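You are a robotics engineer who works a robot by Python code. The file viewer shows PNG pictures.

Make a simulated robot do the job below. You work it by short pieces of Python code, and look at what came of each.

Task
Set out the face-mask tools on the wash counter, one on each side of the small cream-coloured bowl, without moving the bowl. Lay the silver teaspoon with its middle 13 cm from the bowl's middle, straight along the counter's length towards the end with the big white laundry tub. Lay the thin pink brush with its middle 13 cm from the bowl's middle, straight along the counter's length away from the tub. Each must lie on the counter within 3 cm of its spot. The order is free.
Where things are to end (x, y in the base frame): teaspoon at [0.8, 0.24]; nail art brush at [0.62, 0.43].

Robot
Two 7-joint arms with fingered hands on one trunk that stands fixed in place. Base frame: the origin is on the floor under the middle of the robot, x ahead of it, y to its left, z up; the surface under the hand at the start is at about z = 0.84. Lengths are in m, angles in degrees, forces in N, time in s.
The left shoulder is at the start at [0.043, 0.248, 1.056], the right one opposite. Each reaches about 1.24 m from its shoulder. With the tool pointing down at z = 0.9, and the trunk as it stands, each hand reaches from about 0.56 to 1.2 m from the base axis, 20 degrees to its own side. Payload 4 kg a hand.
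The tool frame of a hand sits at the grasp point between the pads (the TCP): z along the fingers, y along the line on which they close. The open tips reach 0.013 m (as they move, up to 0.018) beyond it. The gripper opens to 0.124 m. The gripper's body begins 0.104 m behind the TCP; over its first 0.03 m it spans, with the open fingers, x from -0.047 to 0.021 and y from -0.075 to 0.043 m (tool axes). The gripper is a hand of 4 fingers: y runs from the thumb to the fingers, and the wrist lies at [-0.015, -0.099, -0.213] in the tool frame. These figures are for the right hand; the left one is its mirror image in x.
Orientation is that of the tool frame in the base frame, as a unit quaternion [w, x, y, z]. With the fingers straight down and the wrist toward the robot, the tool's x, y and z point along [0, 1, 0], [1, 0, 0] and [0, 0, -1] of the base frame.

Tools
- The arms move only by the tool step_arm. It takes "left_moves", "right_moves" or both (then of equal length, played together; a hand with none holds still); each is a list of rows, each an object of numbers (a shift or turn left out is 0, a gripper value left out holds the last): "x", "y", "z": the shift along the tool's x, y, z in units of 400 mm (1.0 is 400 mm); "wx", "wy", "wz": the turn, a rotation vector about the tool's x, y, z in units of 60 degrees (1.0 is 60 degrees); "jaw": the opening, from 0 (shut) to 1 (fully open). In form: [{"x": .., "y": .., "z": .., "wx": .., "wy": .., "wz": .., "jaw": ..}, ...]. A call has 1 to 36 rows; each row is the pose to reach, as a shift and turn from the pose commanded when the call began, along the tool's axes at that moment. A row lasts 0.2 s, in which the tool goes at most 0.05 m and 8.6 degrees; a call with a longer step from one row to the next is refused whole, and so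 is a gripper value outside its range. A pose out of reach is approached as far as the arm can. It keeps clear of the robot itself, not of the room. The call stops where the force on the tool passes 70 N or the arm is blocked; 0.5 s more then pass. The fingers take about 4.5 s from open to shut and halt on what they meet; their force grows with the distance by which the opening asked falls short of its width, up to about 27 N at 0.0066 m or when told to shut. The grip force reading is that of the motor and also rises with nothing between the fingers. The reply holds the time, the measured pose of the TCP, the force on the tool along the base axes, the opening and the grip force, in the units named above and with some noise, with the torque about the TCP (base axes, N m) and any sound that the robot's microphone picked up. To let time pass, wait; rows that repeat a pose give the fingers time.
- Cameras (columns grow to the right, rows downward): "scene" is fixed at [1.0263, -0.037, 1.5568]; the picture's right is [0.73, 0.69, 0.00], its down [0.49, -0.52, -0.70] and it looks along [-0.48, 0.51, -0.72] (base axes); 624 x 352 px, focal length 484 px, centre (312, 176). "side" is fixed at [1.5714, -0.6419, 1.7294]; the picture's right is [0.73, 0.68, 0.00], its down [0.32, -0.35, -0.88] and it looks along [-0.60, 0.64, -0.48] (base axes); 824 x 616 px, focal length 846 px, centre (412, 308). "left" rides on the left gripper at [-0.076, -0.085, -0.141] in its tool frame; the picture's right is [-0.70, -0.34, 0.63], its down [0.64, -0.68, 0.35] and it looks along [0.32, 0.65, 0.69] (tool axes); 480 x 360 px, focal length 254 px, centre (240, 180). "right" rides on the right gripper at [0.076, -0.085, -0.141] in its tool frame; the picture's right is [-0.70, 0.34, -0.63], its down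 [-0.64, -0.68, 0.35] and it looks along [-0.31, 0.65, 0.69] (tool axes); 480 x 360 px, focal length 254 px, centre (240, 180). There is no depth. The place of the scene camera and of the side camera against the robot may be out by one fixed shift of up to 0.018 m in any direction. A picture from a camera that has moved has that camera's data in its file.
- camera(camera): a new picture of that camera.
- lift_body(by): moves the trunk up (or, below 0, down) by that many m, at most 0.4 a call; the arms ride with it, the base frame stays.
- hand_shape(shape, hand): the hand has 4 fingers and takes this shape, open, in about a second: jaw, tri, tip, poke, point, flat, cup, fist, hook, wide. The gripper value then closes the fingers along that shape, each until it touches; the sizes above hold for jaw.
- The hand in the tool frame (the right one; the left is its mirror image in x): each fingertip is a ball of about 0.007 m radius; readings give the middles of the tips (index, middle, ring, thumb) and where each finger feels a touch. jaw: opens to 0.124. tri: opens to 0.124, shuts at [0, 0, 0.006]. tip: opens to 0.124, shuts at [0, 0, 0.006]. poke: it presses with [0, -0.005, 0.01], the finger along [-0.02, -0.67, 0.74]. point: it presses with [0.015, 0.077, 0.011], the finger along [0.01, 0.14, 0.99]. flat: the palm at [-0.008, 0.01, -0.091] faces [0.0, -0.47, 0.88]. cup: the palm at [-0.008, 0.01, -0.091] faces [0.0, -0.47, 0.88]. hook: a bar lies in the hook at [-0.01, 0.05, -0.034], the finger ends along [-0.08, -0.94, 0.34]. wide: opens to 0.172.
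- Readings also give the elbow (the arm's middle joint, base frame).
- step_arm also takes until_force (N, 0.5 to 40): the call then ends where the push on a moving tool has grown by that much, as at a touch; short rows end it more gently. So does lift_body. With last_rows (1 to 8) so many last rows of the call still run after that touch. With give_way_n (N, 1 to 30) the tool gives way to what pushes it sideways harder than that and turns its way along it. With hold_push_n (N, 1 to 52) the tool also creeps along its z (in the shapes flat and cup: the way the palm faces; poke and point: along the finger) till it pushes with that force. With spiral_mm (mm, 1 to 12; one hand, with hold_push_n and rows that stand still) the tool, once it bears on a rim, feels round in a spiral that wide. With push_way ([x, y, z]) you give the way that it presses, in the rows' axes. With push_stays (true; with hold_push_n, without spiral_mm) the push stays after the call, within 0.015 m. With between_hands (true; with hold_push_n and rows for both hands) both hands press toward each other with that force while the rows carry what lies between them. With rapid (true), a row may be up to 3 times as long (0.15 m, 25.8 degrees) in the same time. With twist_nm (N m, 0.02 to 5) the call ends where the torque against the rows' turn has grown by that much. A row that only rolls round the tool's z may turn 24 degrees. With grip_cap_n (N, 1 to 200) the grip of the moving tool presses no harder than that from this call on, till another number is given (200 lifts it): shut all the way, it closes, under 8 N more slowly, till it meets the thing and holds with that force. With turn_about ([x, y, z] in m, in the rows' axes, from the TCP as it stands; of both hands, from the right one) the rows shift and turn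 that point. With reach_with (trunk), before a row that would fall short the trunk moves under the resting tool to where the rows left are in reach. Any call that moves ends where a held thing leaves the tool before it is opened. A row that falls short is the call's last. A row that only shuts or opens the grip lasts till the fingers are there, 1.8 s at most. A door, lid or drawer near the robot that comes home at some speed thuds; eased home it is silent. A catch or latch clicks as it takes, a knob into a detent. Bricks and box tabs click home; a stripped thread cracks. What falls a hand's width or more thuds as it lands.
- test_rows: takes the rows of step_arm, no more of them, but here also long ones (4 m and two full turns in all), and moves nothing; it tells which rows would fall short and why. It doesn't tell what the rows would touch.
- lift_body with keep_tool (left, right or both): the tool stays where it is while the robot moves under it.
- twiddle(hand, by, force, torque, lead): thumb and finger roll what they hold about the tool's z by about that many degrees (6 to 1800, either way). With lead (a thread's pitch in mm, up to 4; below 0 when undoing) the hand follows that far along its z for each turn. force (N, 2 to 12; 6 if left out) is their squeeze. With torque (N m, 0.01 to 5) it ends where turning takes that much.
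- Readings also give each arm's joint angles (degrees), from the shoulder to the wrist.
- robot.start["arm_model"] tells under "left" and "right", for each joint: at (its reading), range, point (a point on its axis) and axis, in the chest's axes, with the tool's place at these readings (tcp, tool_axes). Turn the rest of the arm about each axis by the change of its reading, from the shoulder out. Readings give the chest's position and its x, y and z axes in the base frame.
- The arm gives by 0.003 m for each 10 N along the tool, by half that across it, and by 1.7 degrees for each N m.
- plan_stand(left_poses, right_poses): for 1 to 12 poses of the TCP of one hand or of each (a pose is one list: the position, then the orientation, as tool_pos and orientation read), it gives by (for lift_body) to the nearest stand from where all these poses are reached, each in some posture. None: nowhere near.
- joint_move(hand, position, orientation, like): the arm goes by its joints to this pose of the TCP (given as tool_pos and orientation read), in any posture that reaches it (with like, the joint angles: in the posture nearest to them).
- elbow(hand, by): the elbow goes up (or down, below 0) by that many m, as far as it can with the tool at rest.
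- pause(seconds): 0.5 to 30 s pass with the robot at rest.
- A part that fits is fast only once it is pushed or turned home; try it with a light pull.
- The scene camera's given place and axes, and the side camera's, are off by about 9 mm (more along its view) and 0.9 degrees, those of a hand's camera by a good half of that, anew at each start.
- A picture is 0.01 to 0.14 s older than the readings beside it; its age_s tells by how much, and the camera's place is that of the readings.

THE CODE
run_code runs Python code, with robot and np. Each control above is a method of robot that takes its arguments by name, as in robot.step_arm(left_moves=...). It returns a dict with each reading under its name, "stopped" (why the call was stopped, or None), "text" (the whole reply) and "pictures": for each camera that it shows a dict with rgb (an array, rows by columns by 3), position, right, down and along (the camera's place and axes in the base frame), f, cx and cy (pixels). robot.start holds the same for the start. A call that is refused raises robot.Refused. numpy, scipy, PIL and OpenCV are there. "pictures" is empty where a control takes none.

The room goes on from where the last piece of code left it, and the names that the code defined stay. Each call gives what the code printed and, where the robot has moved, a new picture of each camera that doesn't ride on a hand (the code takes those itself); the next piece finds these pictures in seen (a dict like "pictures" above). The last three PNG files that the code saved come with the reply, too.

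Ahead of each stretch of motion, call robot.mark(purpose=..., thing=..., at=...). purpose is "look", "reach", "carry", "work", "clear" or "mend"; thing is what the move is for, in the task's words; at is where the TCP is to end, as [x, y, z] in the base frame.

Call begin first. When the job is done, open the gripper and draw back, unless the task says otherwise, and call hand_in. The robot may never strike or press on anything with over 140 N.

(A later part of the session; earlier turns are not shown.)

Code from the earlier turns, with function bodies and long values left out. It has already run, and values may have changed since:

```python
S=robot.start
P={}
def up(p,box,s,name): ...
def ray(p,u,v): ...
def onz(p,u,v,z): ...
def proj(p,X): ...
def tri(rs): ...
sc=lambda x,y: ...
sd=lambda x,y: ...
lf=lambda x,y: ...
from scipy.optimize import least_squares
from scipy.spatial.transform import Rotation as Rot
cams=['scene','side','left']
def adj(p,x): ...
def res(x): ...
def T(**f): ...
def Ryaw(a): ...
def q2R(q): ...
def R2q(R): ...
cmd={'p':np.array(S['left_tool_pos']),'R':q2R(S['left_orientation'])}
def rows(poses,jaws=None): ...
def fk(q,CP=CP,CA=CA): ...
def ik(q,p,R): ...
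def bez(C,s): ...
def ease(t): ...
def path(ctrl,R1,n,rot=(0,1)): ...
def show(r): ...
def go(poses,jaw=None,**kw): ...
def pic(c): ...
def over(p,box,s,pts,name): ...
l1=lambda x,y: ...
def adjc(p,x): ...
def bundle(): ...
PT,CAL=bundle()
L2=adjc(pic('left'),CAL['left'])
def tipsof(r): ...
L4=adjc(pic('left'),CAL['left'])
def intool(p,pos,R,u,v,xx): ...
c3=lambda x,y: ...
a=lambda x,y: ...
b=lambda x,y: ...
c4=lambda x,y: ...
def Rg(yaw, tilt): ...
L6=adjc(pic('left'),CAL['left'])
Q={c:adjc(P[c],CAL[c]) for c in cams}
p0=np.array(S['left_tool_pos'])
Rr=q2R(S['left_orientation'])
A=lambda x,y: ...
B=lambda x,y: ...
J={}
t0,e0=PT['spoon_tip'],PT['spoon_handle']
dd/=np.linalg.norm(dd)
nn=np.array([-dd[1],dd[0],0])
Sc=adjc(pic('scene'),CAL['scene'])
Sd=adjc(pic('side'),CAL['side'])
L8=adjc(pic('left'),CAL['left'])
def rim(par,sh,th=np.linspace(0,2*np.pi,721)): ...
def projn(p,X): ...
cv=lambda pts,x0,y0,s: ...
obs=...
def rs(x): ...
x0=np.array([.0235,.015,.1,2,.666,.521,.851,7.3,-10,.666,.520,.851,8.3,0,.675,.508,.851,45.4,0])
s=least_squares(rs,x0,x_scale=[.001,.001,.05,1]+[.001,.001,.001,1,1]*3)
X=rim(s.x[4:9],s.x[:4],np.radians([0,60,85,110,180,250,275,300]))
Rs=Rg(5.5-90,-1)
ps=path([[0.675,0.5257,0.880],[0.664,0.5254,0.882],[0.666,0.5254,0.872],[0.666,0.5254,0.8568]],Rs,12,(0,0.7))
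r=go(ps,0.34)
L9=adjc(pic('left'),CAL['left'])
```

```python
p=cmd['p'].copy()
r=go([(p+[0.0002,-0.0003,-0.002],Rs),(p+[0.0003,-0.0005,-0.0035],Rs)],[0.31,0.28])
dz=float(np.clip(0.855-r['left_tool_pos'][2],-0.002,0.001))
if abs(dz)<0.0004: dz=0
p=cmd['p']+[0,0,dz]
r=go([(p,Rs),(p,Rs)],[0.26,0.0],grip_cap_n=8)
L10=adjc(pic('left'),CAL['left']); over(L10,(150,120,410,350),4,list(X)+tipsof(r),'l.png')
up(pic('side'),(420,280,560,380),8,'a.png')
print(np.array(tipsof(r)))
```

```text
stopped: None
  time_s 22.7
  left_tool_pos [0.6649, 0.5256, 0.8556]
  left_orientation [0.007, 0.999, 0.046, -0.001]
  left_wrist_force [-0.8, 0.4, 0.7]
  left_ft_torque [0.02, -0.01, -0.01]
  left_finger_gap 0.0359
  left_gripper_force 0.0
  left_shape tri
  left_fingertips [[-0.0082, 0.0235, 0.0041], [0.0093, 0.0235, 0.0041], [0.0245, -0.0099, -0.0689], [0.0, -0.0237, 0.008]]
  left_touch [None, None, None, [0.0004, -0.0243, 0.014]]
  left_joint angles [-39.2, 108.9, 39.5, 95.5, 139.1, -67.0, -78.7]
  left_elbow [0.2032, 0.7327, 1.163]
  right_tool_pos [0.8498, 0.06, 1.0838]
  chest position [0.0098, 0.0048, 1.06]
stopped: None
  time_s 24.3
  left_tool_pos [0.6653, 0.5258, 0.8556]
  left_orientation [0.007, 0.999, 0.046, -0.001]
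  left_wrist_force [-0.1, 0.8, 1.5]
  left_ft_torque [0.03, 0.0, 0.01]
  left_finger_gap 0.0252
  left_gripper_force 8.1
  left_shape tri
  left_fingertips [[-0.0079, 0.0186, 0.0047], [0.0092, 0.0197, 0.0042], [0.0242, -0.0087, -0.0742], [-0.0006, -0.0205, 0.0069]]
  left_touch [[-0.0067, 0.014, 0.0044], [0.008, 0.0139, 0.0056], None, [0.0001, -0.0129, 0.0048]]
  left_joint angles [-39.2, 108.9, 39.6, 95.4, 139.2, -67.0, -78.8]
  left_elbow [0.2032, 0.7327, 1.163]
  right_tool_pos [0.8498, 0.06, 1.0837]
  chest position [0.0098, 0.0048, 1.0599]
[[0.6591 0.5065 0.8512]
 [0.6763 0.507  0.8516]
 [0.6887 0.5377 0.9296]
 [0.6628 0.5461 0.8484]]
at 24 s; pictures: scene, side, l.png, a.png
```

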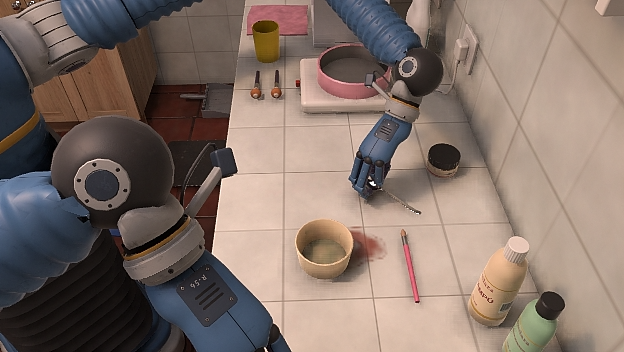

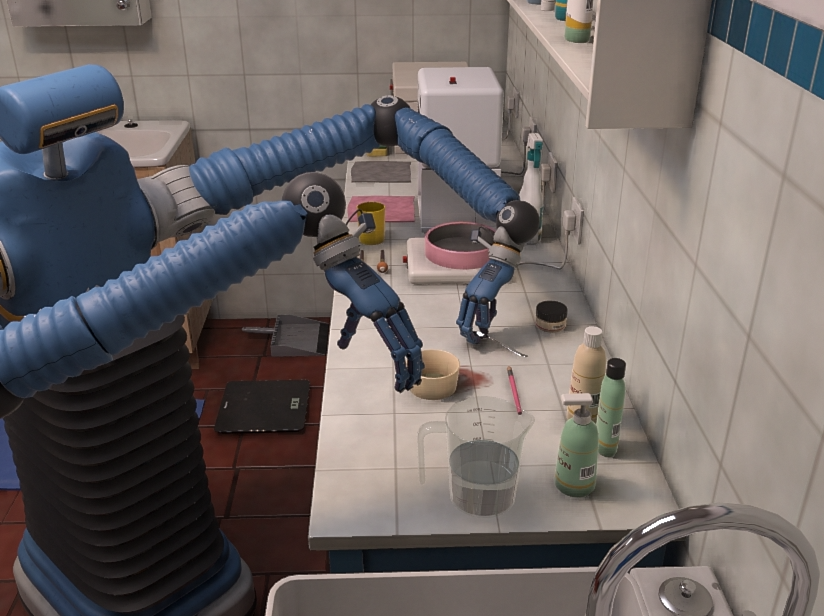

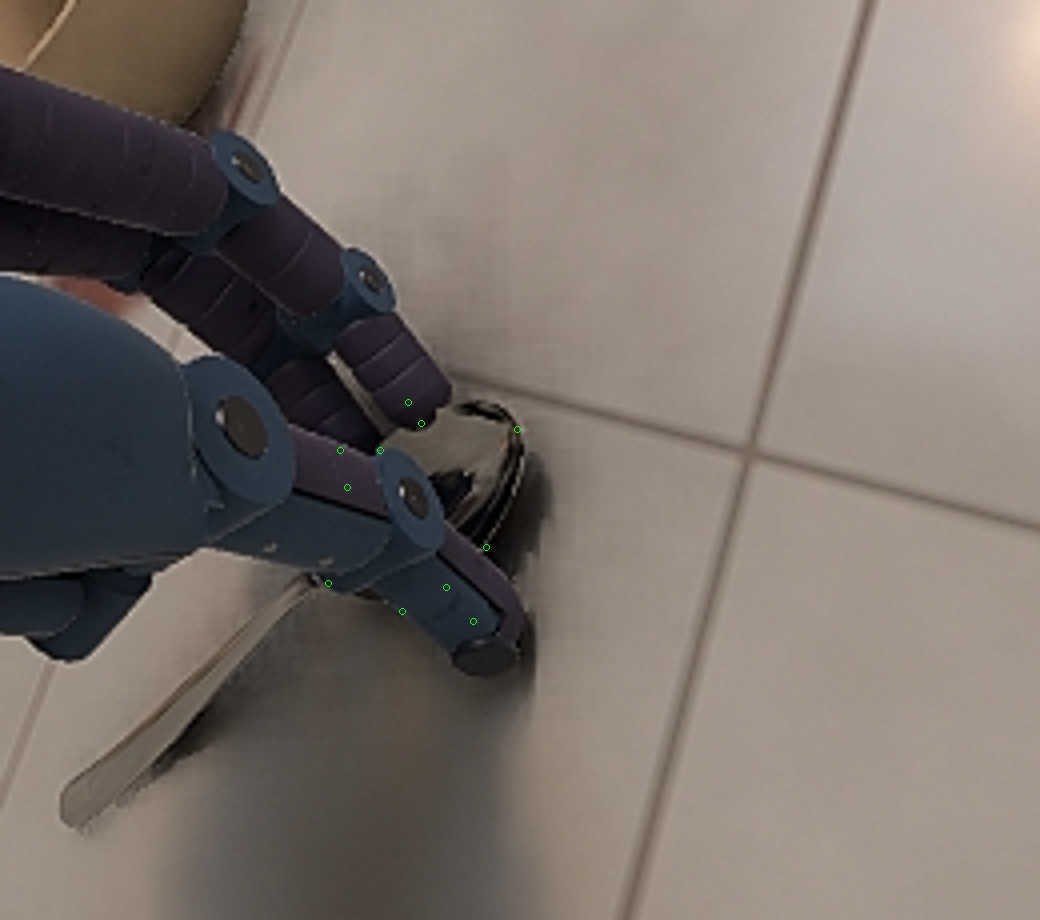

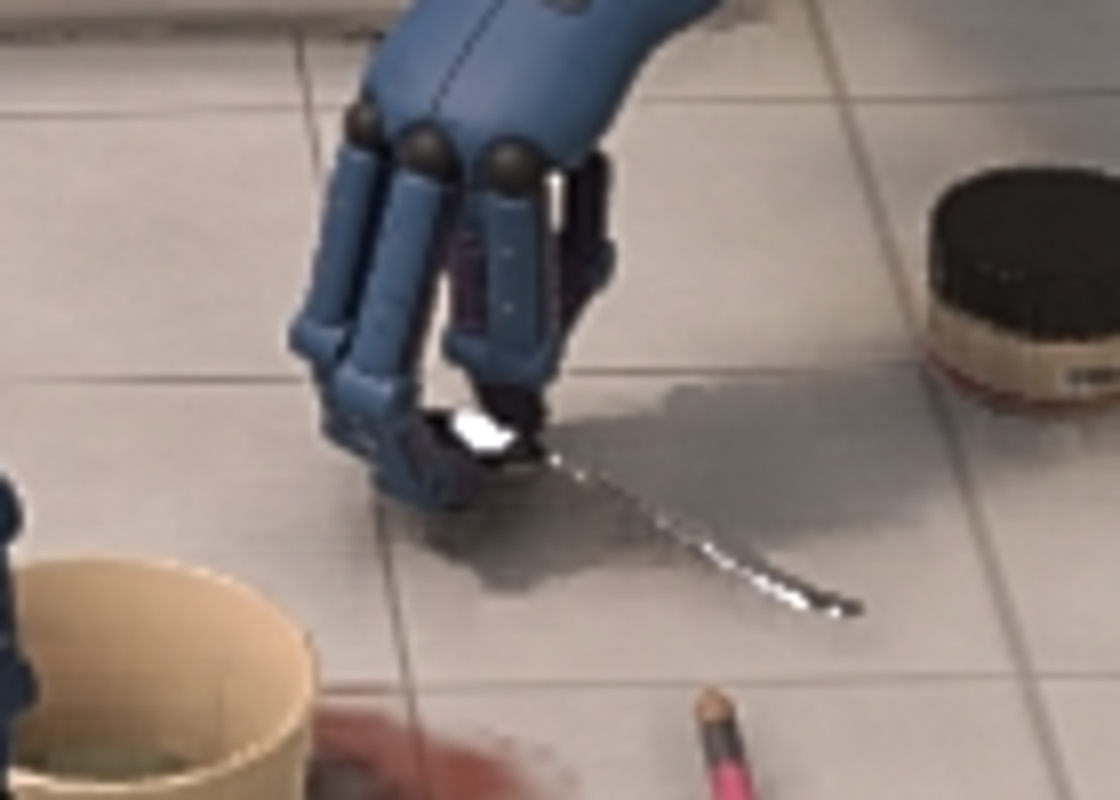

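```python
robot.mark(purpose='carry',thing='silver teaspoon',at=[0.769,0.209,0.856])
p=cmd['p'].copy()
r=go([(p+[0,0,dz],Rs) for dz in [0.003,0.009,0.016,0.021]])
L11=adjc(pic('left'),CAL['left']); over(L11,(150,120,410,350),4,tipsof(r),'l.png')
up(pic('side'),(420,280,560,380),8,'a.png')
```

```text
stopped: stopped in row 4 (left hand): the held thing left the tool; the commanded pose is now the measured one
  time_s 25.3
  left_tool_pos [0.6657, 0.5247, 0.8726]
  left_orientation [0.007, 0.999, 0.046, -0.001]
  left_wrist_force [-0.5, -0.6, 0.3]
  left_ft_torque [0.04, 0.02, 0.0]
  left_finger_gap 0.0109
  left_gripper_force 0.0
  left_shape tri
  left_fingertips [[-0.0089, 0.0136, 0.005], [0.0088, 0.0135, 0.0056], [0.0241, -0.0092, -0.0682], [-0.0003, -0.0123, 0.0069]]
  left_joint angles [-37.8, 108.9, 39.9, 95.3, 139.3, -68.3, -77.8]
  left_elbow [0.2019, 0.7318, 1.1653]
  right_tool_pos [0.8496, 0.0599, 1.084]
  chest position [0.0098, 0.0047, 1.06]
at 26 s; pictures: scene, side, l.png, a.png
```

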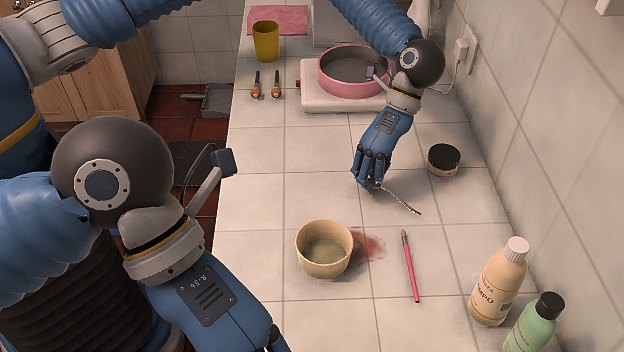

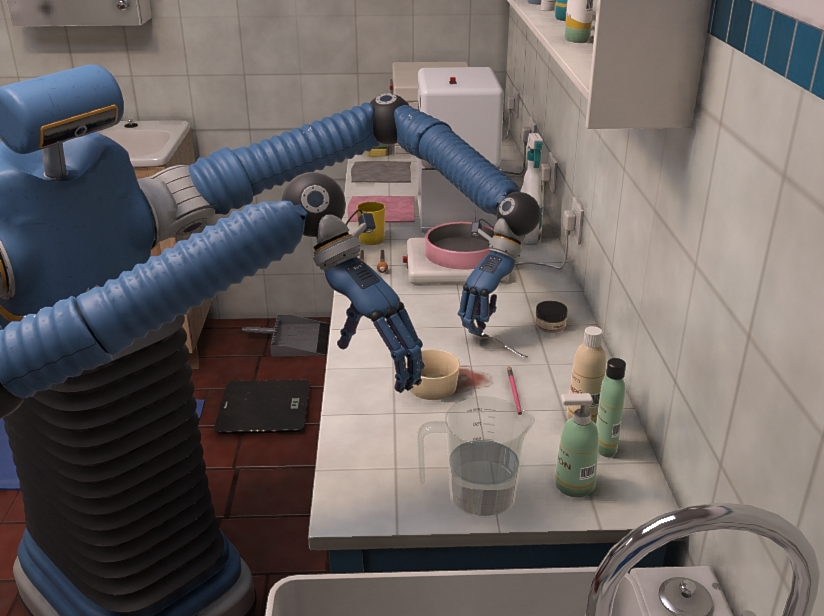

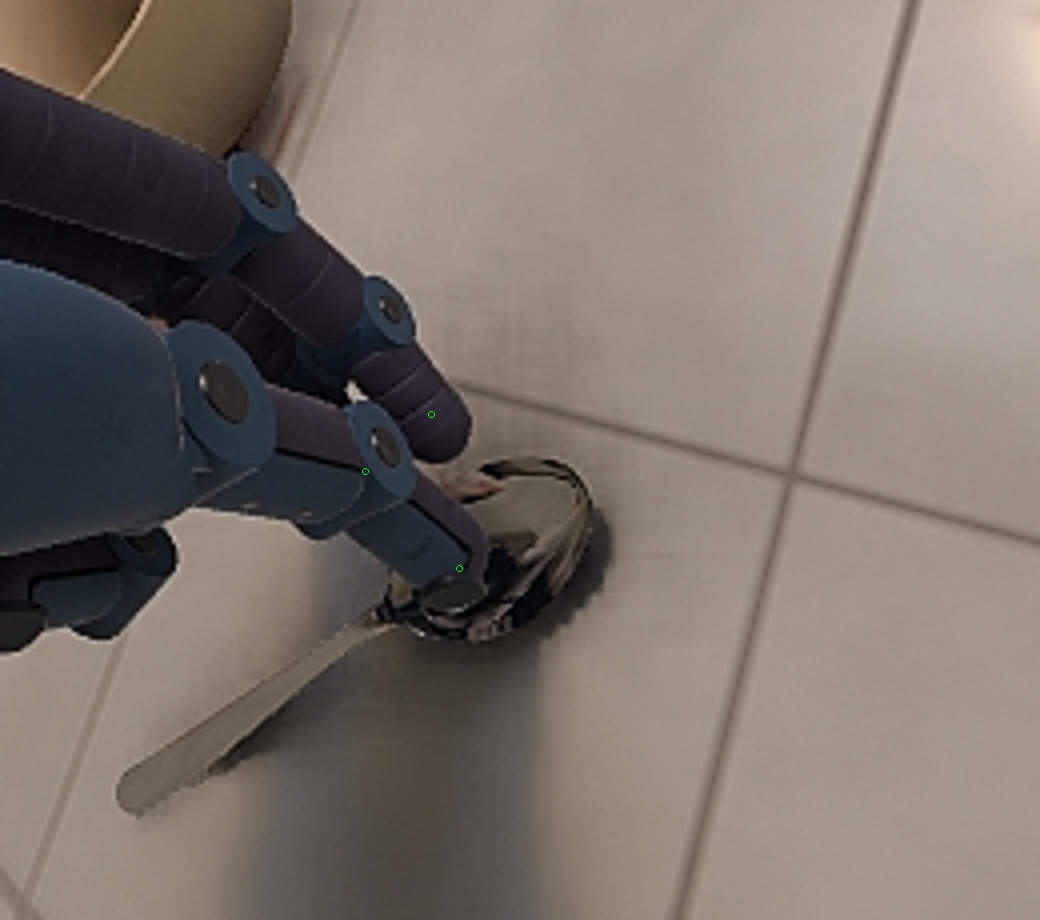

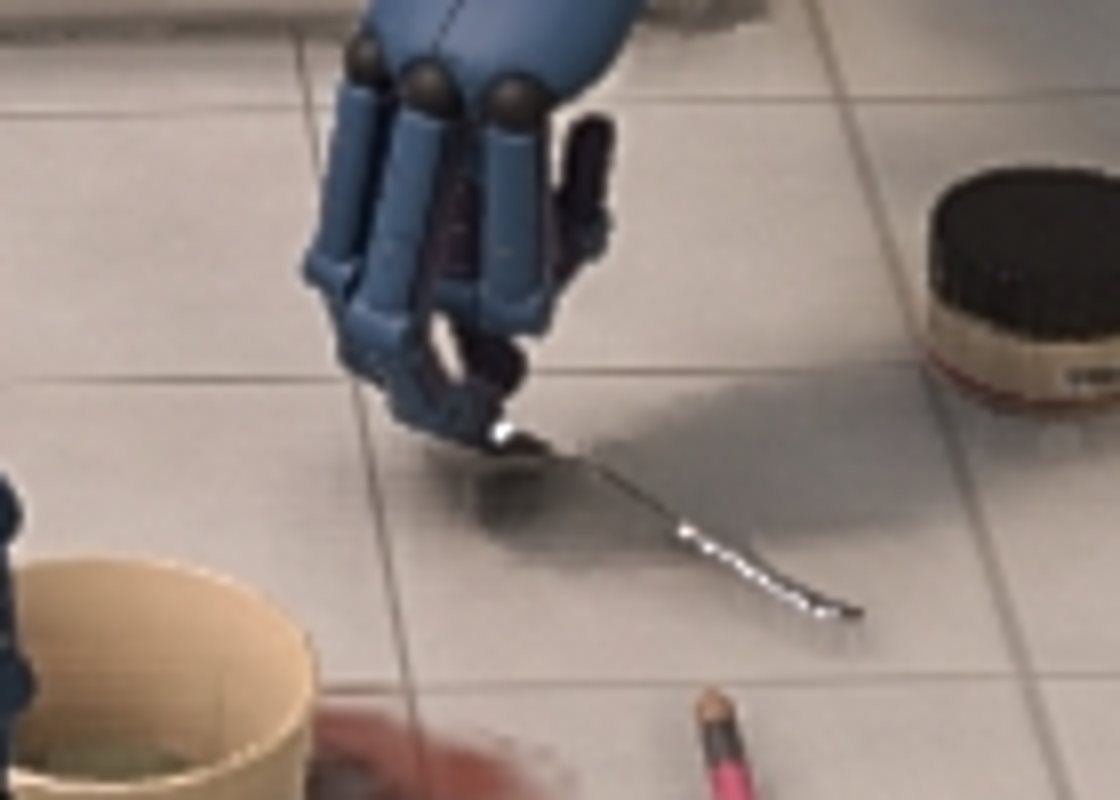

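```python
Sc=adjc(pic('scene'),CAL['scene']); Sd=adjc(pic('side'),CAL['side']); L12=adjc(pic('left'),CAL['left'])
c5=lambda x,y:(150+x/4,120+y/4)
tip=onz(L11,*c5(578,468),.8505); neck=onz(L11,*c5(388,610),.8525); end=onz(L11,*c5(122,803),.843); h1=onz(L11,*c5(330,648),.852)
print(tip,neck,h1,end,onz(Sc,420.5,213.5,.843))
d=end-tip; print(np.degrees(np.arctan2(d[1],d[0])),np.linalg.norm(d),np.linalg.norm(neck-tip))
print('thumb ip loaded',intool(L10,np.array([0.6653,0.5258,0.8556]),q2R([0.007,0.999,0.046,-0.001]),*c5(412,495),-.011))
print('thumb ip try2',intool(L6,np.array([0.7067,0.5273,0.8543]),q2R([-0.088,0.993,0.075,-0.006]),*c3(383,555),-.011))
over(L12,(170,210,320,335),8,[tip,neck,h1,end],'l.png')
```

```text
[0.6432 0.5258 0.8505] [0.6896 0.5309 0.8525] [0.7057 0.5312 0.852 ] [0.782  0.5333 0.843 ] [0.7792 0.5352 0.843 ]
3.1015295481538616 0.1392025941060995 0.046706193750062894
thumb ip loaded [-0.011  -0.0075 -0.0139]
thumb ip try2 [-0.011   0.003  -0.0138]
at 26 s; pictures: l.png
```

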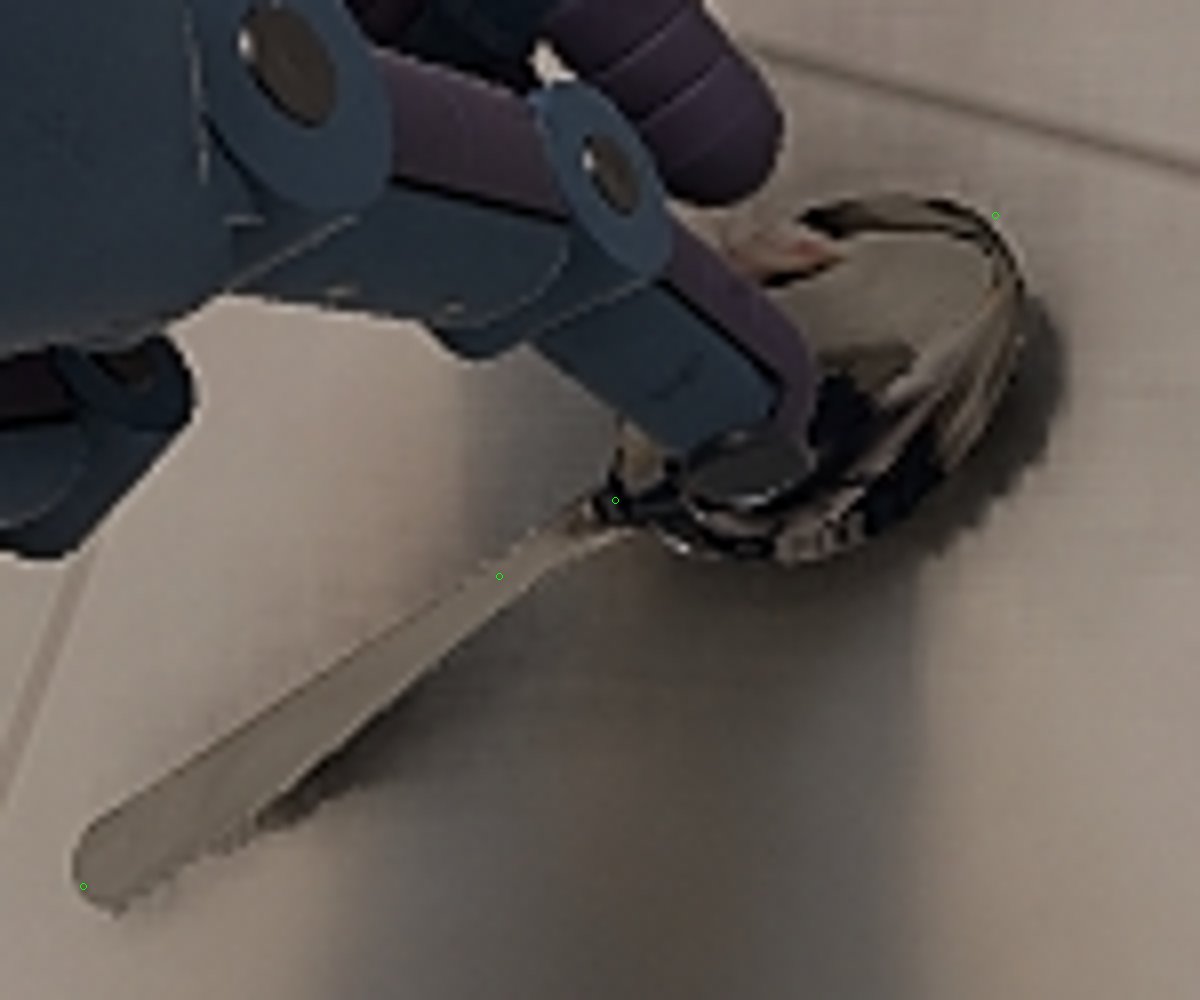

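```python
Rs=Rg(-88,15)
g=np.array([0.7020,0.5308,0.0])
robot.mark(purpose='mend',thing='silver teaspoon',at=[0.702,0.531,0.854])
ps=path([[0.69,0.529,0.879],g+[0,0,0.880],g+[0,0,0.864]],Rs,8,(0,0.85))
t=robot.test_rows(left_moves=rows(ps)); print(t['text'].splitlines()[0])
assert 'every row' in t['text']
r=go(ps,0.19)
if not r['stopped']:
    e=g-np.array(r['left_tool_pos']); e[2]=0; print(e)
    ps=[(g+e+[0,0,z],Rs) for z in [0.860,0.858,0.8568,0.8556,0.8544,0.8532,0.852,0.851]]
    r=go(ps,until_force=2); cmd['R']=Rs
L13=adjc(pic('left'),CAL['left']); over(L13,(170,120,410,340),5,[tip,neck,end]+tipsof(r),'l.png')
up(pic('side'),(440,280,580,380),8,'a.png')
print(np.array(tipsof(r)))
```

```text
every row is in reach
stopped: None
  time_s 27.6
  left_tool_pos [0.7006, 0.5311, 0.863]
  left_orientation [-0.13, 0.991, 0.02, -0.003]
  left_wrist_force [0.6, -0.1, 0.1]
  left_ft_torque [-0.01, 0.04, 0.02]
  left_finger_gap 0.0223
  left_gripper_force 0.1
  left_shape tri
  left_fingertips [[-0.0088, 0.0192, 0.0048], [0.0089, 0.0194, 0.0055], [0.0246, -0.0093, -0.0662], [-0.0003, -0.0191, 0.0068]]
  left_joint angles [-38.3, 118.0, 36.8, 93.3, 130.0, -68.0, -74.7]
  left_elbow [0.2586, 0.6977, 1.2112]
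  right_tool_pos [0.8497, 0.0598, 1.0839]
  chest position [0.0101, 0.0045, 1.0599]
[ 0.0014 -0.0003  0.    ]
stopped: stopped in row 5 (left hand): the force on the tool changed by as much as was asked; the commanded pose now lies on the row's line, as far along as the tool got
  time_s 29.1
  left_tool_pos [0.7043, 0.5313, 0.8572]
  left_orientation [-0.129, 0.991, 0.02, -0.003]
  left_wrist_force [-0.2, -0.9, 1.5]
  left_ft_torque [0.0, -0.01, -0.01]
  left_finger_gap 0.0229
  left_gripper_force 0.1
  left_shape tri
  left_fingertips [[-0.009, 0.0174, 0.005], [0.0089, 0.0194, 0.0055], [0.0246, -0.0093, -0.0662], [-0.0003, -0.0191, 0.0068]]
  left_touch [[-0.0057, 0.0182, 0.0132], None, None, None]
  left_joint angles [-39.1, 118.2, 36.9, 92.9, 130.2, -67.5, -75.0]
  left_elbow [0.2623, 0.693, 1.2087]
  right_tool_pos [0.8498, 0.0601, 1.0836]
  chest position [0.0101, 0.0044, 1.0599]
[[0.6959 0.5154 0.8479]
 [0.7139 0.5143 0.8469]
 [0.7293 0.5243 0.9236]
 [0.7032 0.5515 0.8555]]
at 29 s; pictures: scene, side, l.png, a.png
```

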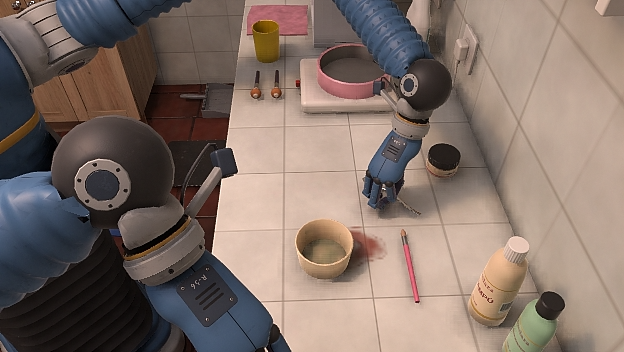

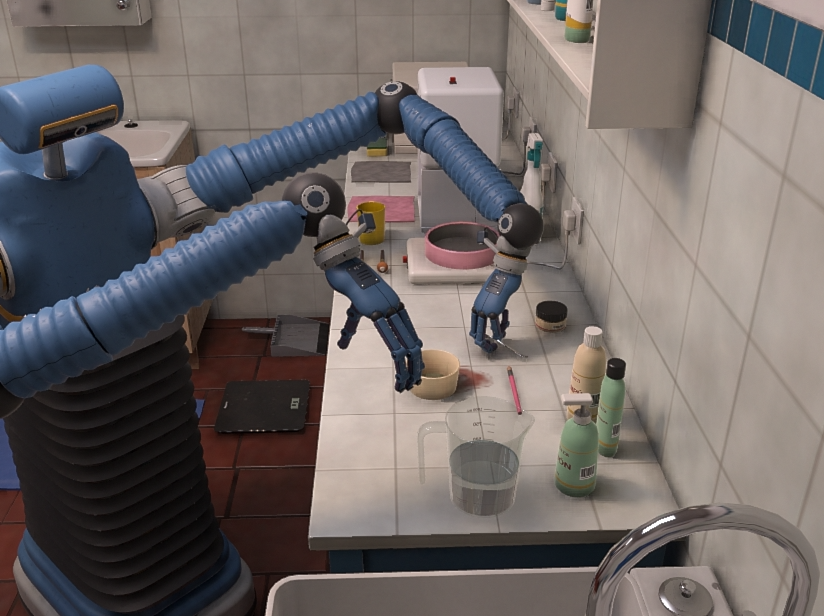

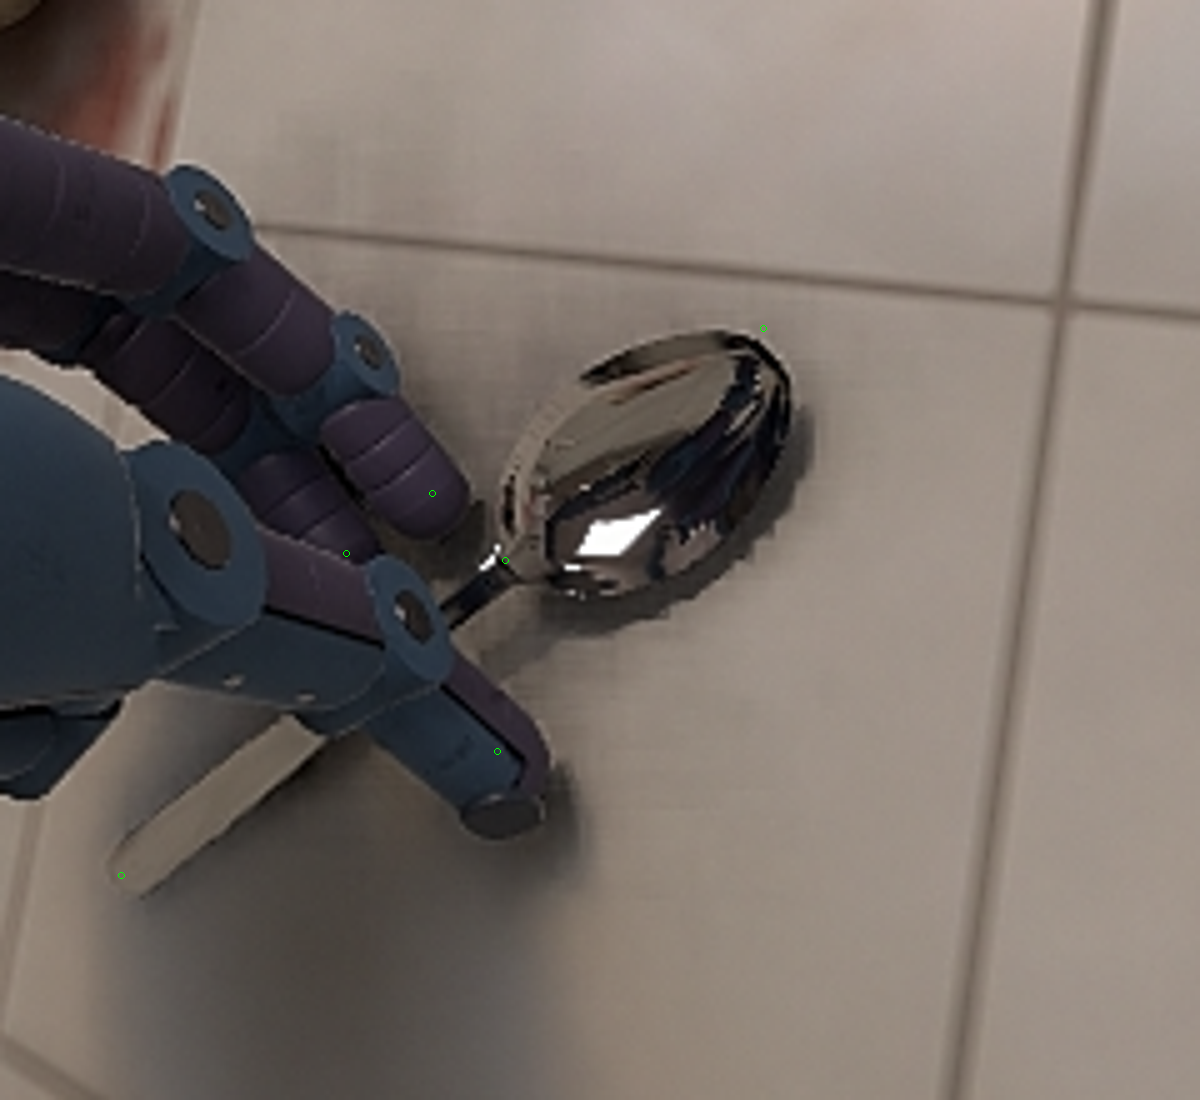

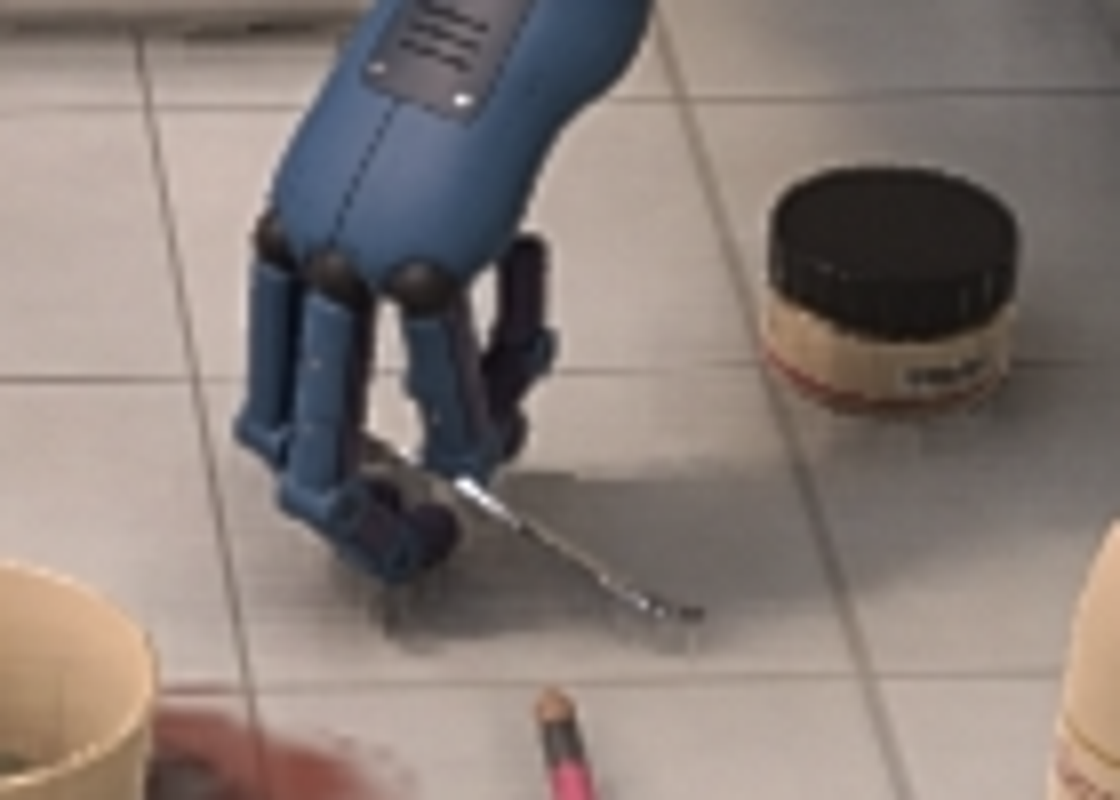

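```python
p=cmd['p'].copy()
ps=[(p+[-0.0015*f,0,-0.0036*f],Rs) for f in [0.3,0.6,0.85,1,1]]
r=go(ps,0.0,grip_cap_n=10)
L14=adjc(pic('left'),CAL['left']); over(L14,(170,120,410,340),5,[tip,neck,end]+tipsof(r),'l.png')
up(pic('side'),(440,280,580,380),8,'a.png'); up(pic('scene'),(340,150,440,230),10,'b.png')
print(np.array(tipsof(r)))
```

```text
stopped: None
  time_s 30.5
  left_tool_pos [0.7019, 0.5321, 0.8547]
  left_orientation [-0.129, 0.991, 0.02, -0.003]
  left_wrist_force [0.1, 0.1, 2.6]
  left_ft_torque [-0.06, -0.02, 0.0]
  left_finger_gap 0.0039
  left_gripper_force 10.2
  left_shape tri
  left_fingertips [[-0.0085, 0.0069, 0.0037], [0.008, 0.0088, 0.0056], [0.024, -0.0101, -0.0689], [-0.0009, -0.0091, 0.0075]]
  left_touch [[-0.0088, 0.0036, 0.0009], [0.0087, 0.0051, 0.0051], None, [-0.001, -0.0016, 0.0027]]
  left_joint angles [-39.1, 118.1, 36.8, 93.2, 130.0, -67.2, -75.0]
  left_elbow [0.2601, 0.6958, 1.2094]
  right_tool_pos [0.8499, 0.06, 1.0836]
  chest position [0.0101, 0.0044, 1.0599]
[[0.6936 0.526  0.8494]
 [0.7102 0.5254 0.847 ]
 [0.7263 0.5252 0.9239]
 [0.7006 0.5428 0.8498]]
at 30 s; pictures: scene, side, l.png, a.png, b.png
```

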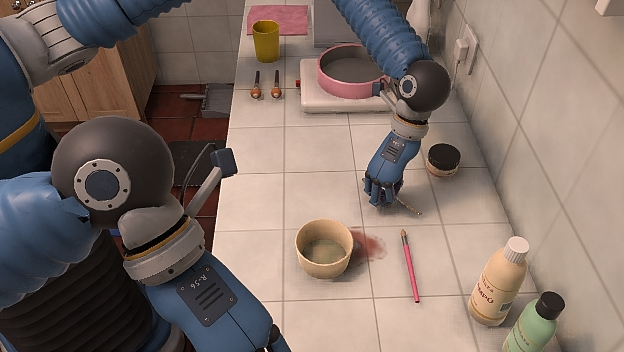

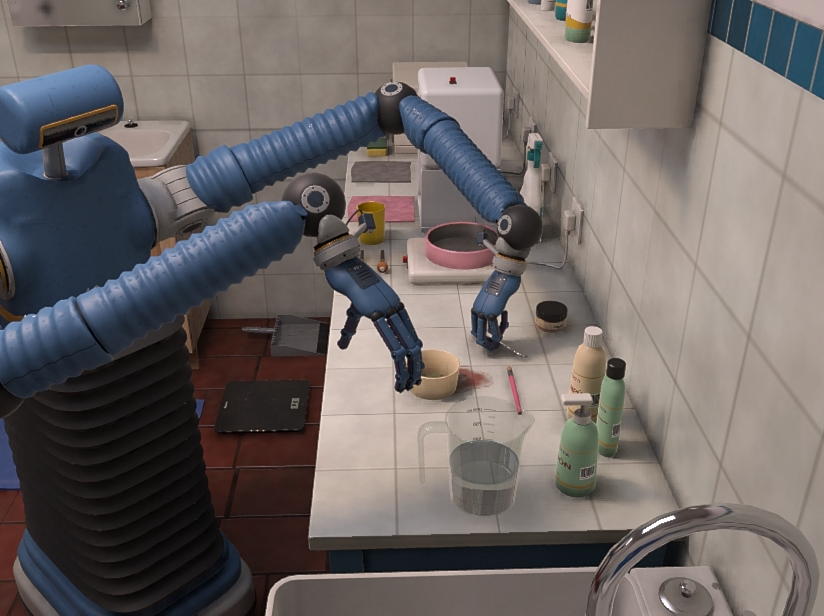

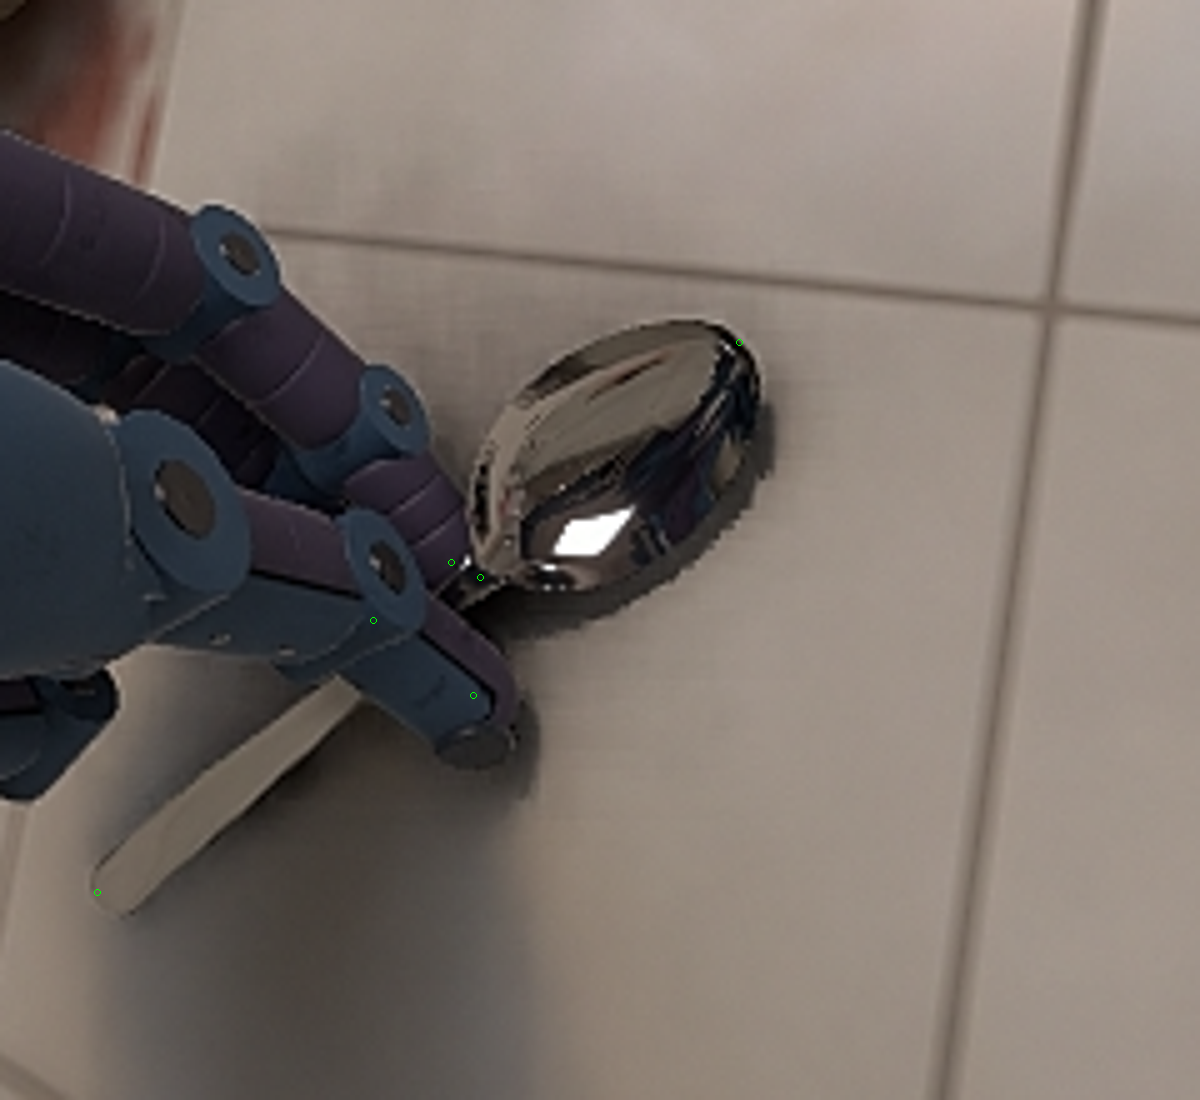

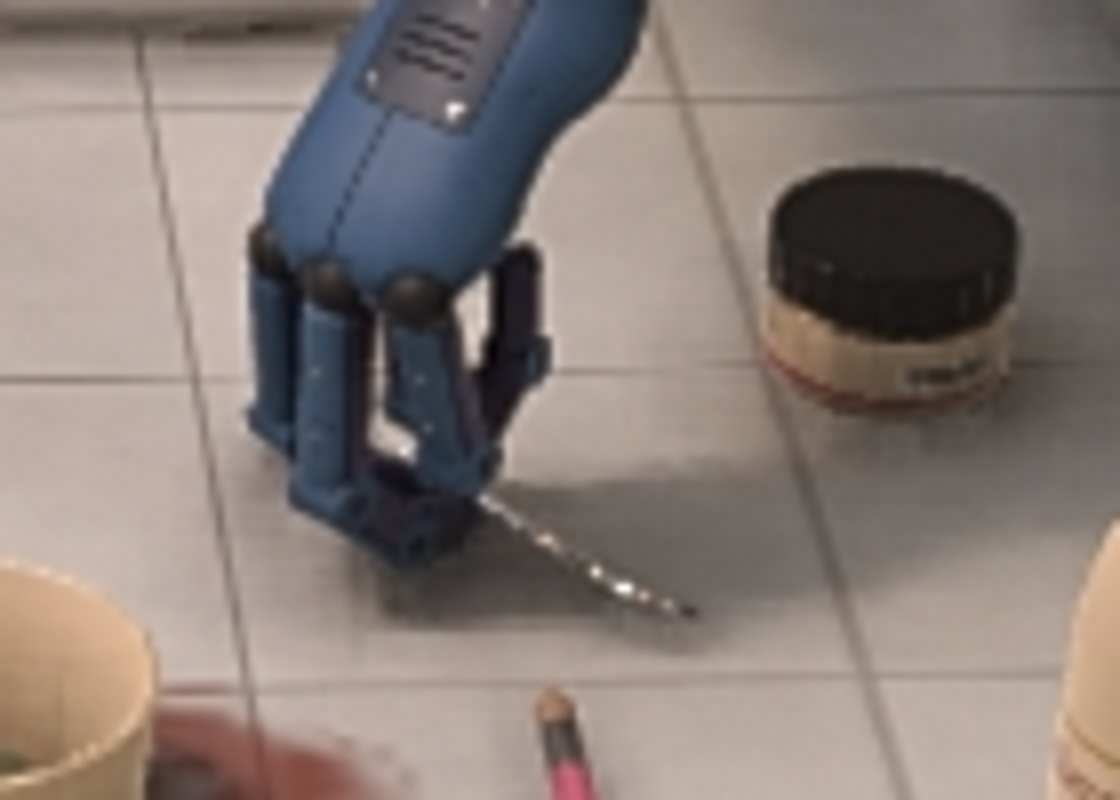

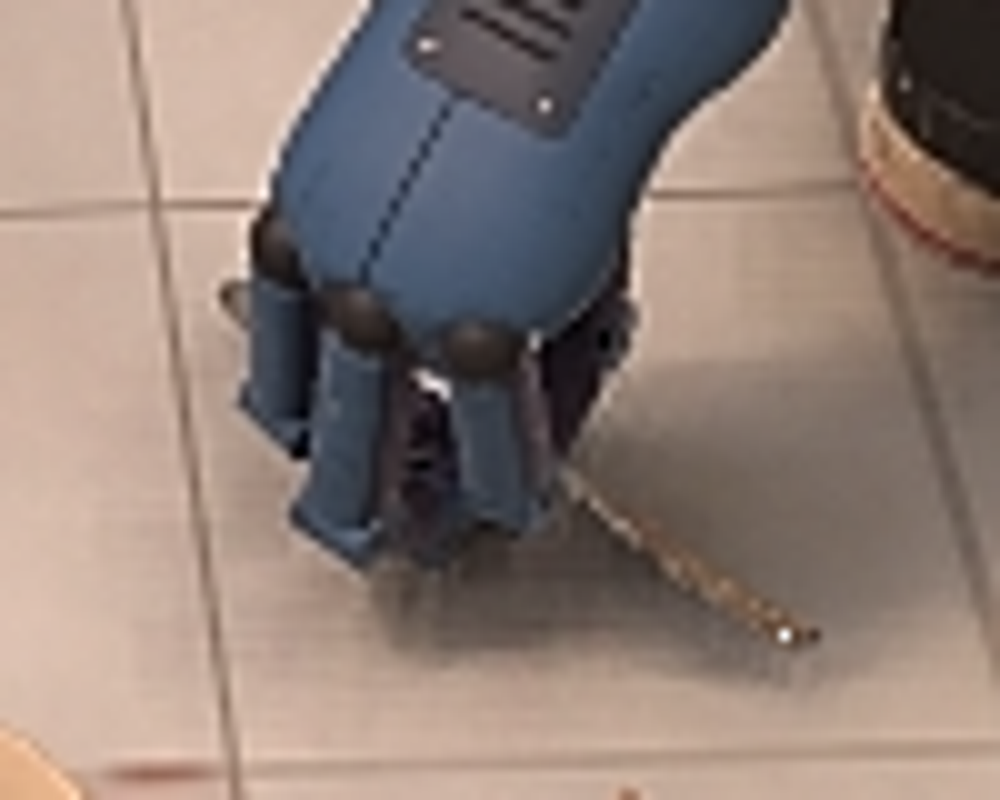

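```python
L15=adjc(pic('left'),CAL['left'])
import cv2
g1=cv2.cvtColor(np.asarray(L14['rgb']).astype(np.uint8),cv2.COLOR_RGB2GRAY); g2=cv2.cvtColor(np.asarray(L15['rgb']).astype(np.uint8),cv2.COLOR_RGB2GRAY)
up({'rgb':np.dstack([g1,g2,g2])},(170,120,410,340),5,'l.png')
print(L14['position'],L15['position'])
```

```text
[0.621  0.5701 1.0119] [0.621  0.5701 1.0119]
at 30 s; pictures: l.png
```

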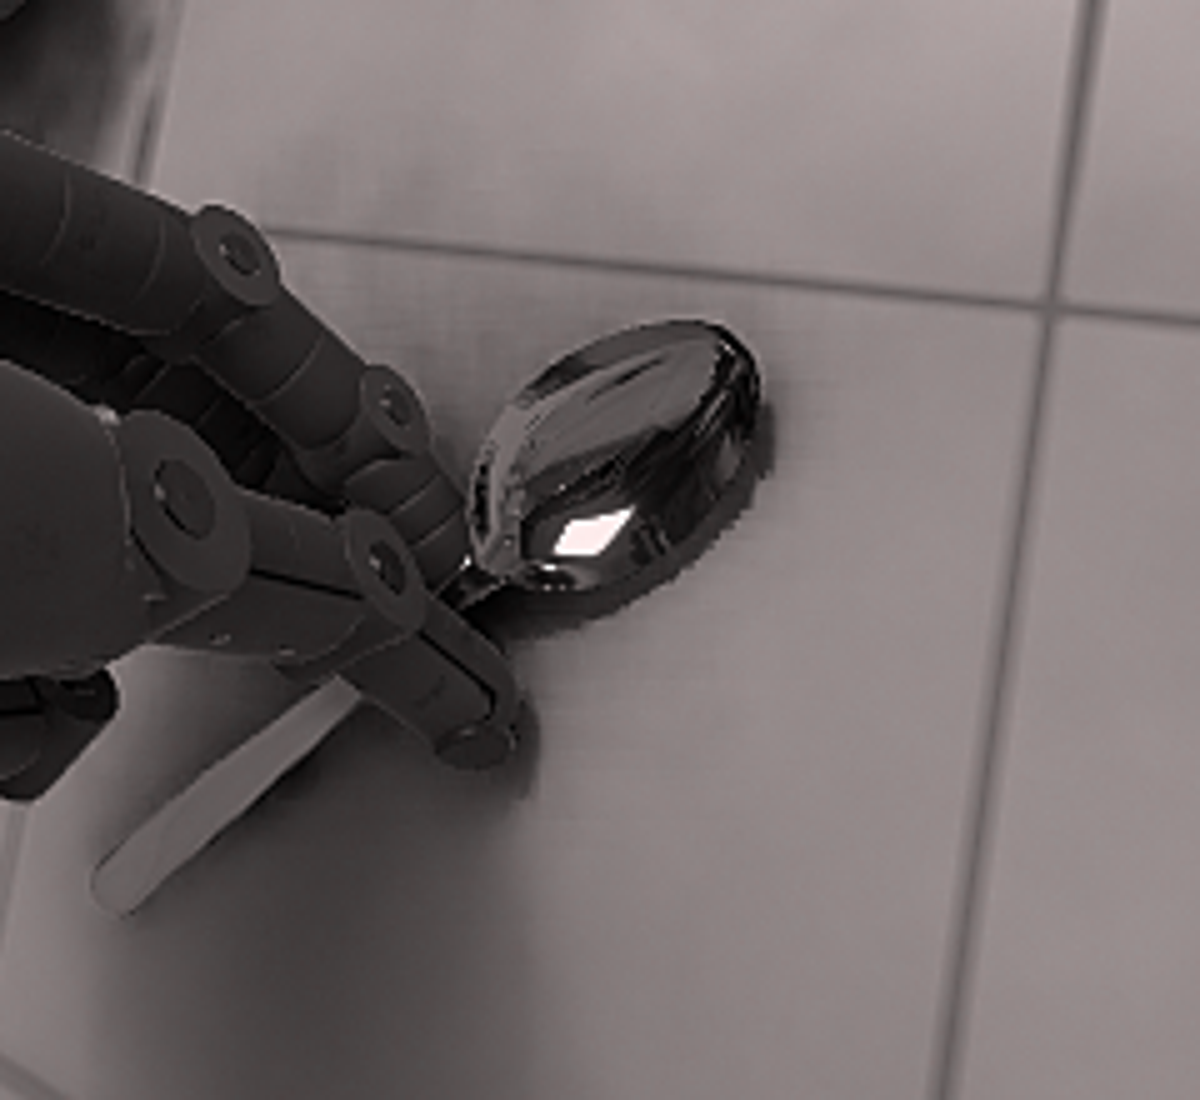

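```python
robot.mark(purpose='carry',thing='silver teaspoon',at=[0.794,0.234,0.856])
p=cmd['p'].copy()
r=go([(p+[0,0,dz],Rs) for dz in [0.0015,0.003,0.004]])
L15=adjc(pic('left'),CAL['left'])
def diff(A,B,name):
    g1=cv2.cvtColor(np.asarray(A['rgb']).astype(np.uint8),cv2.COLOR_RGB2GRAY); g2=cv2.cvtColor(np.asarray(B['rgb']).astype(np.uint8),cv2.COLOR_RGB2GRAY)
    up({'rgb':np.dstack([g1,g2,g2])},(170,120,410,340),5,name)
diff(L14,L15,'d.png'); over(L15,(170,120,410,340),5,tipsof(r),'l.png')
```

```text
stopped: None
  time_s 31.5
  left_tool_pos [0.7018, 0.5315, 0.8572]
  left_orientation [-0.129, 0.991, 0.02, -0.002]
  left_wrist_force [0.4, 0.5, 0.2]
  left_ft_torque [0.01, 0.01, -0.05]
  left_finger_gap 0.003
  left_gripper_force 9.9
  left_shape tri
  left_fingertips [[-0.0086, 0.0073, 0.0049], [0.0087, 0.0083, 0.0055], [0.0243, -0.0074, -0.0789], [0.0005, -0.0078, 0.0073]]
  left_touch [[-0.0111, 0.0038, 0.0012], [0.0087, 0.0032, 0.0035], None, [-0.0012, -0.0001, 0.0019]]
  left_joint angles [-38.8, 118.0, 36.8, 93.3, 129.9, -67.5, -74.9]
  left_elbow [0.26, 0.6977, 1.214]
  right_tool_pos [0.8498, 0.0599, 1.0838]
  chest position [0.0102, 0.0045, 1.0599]
at 32 s; pictures: scene, side, d.png, l.png
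```

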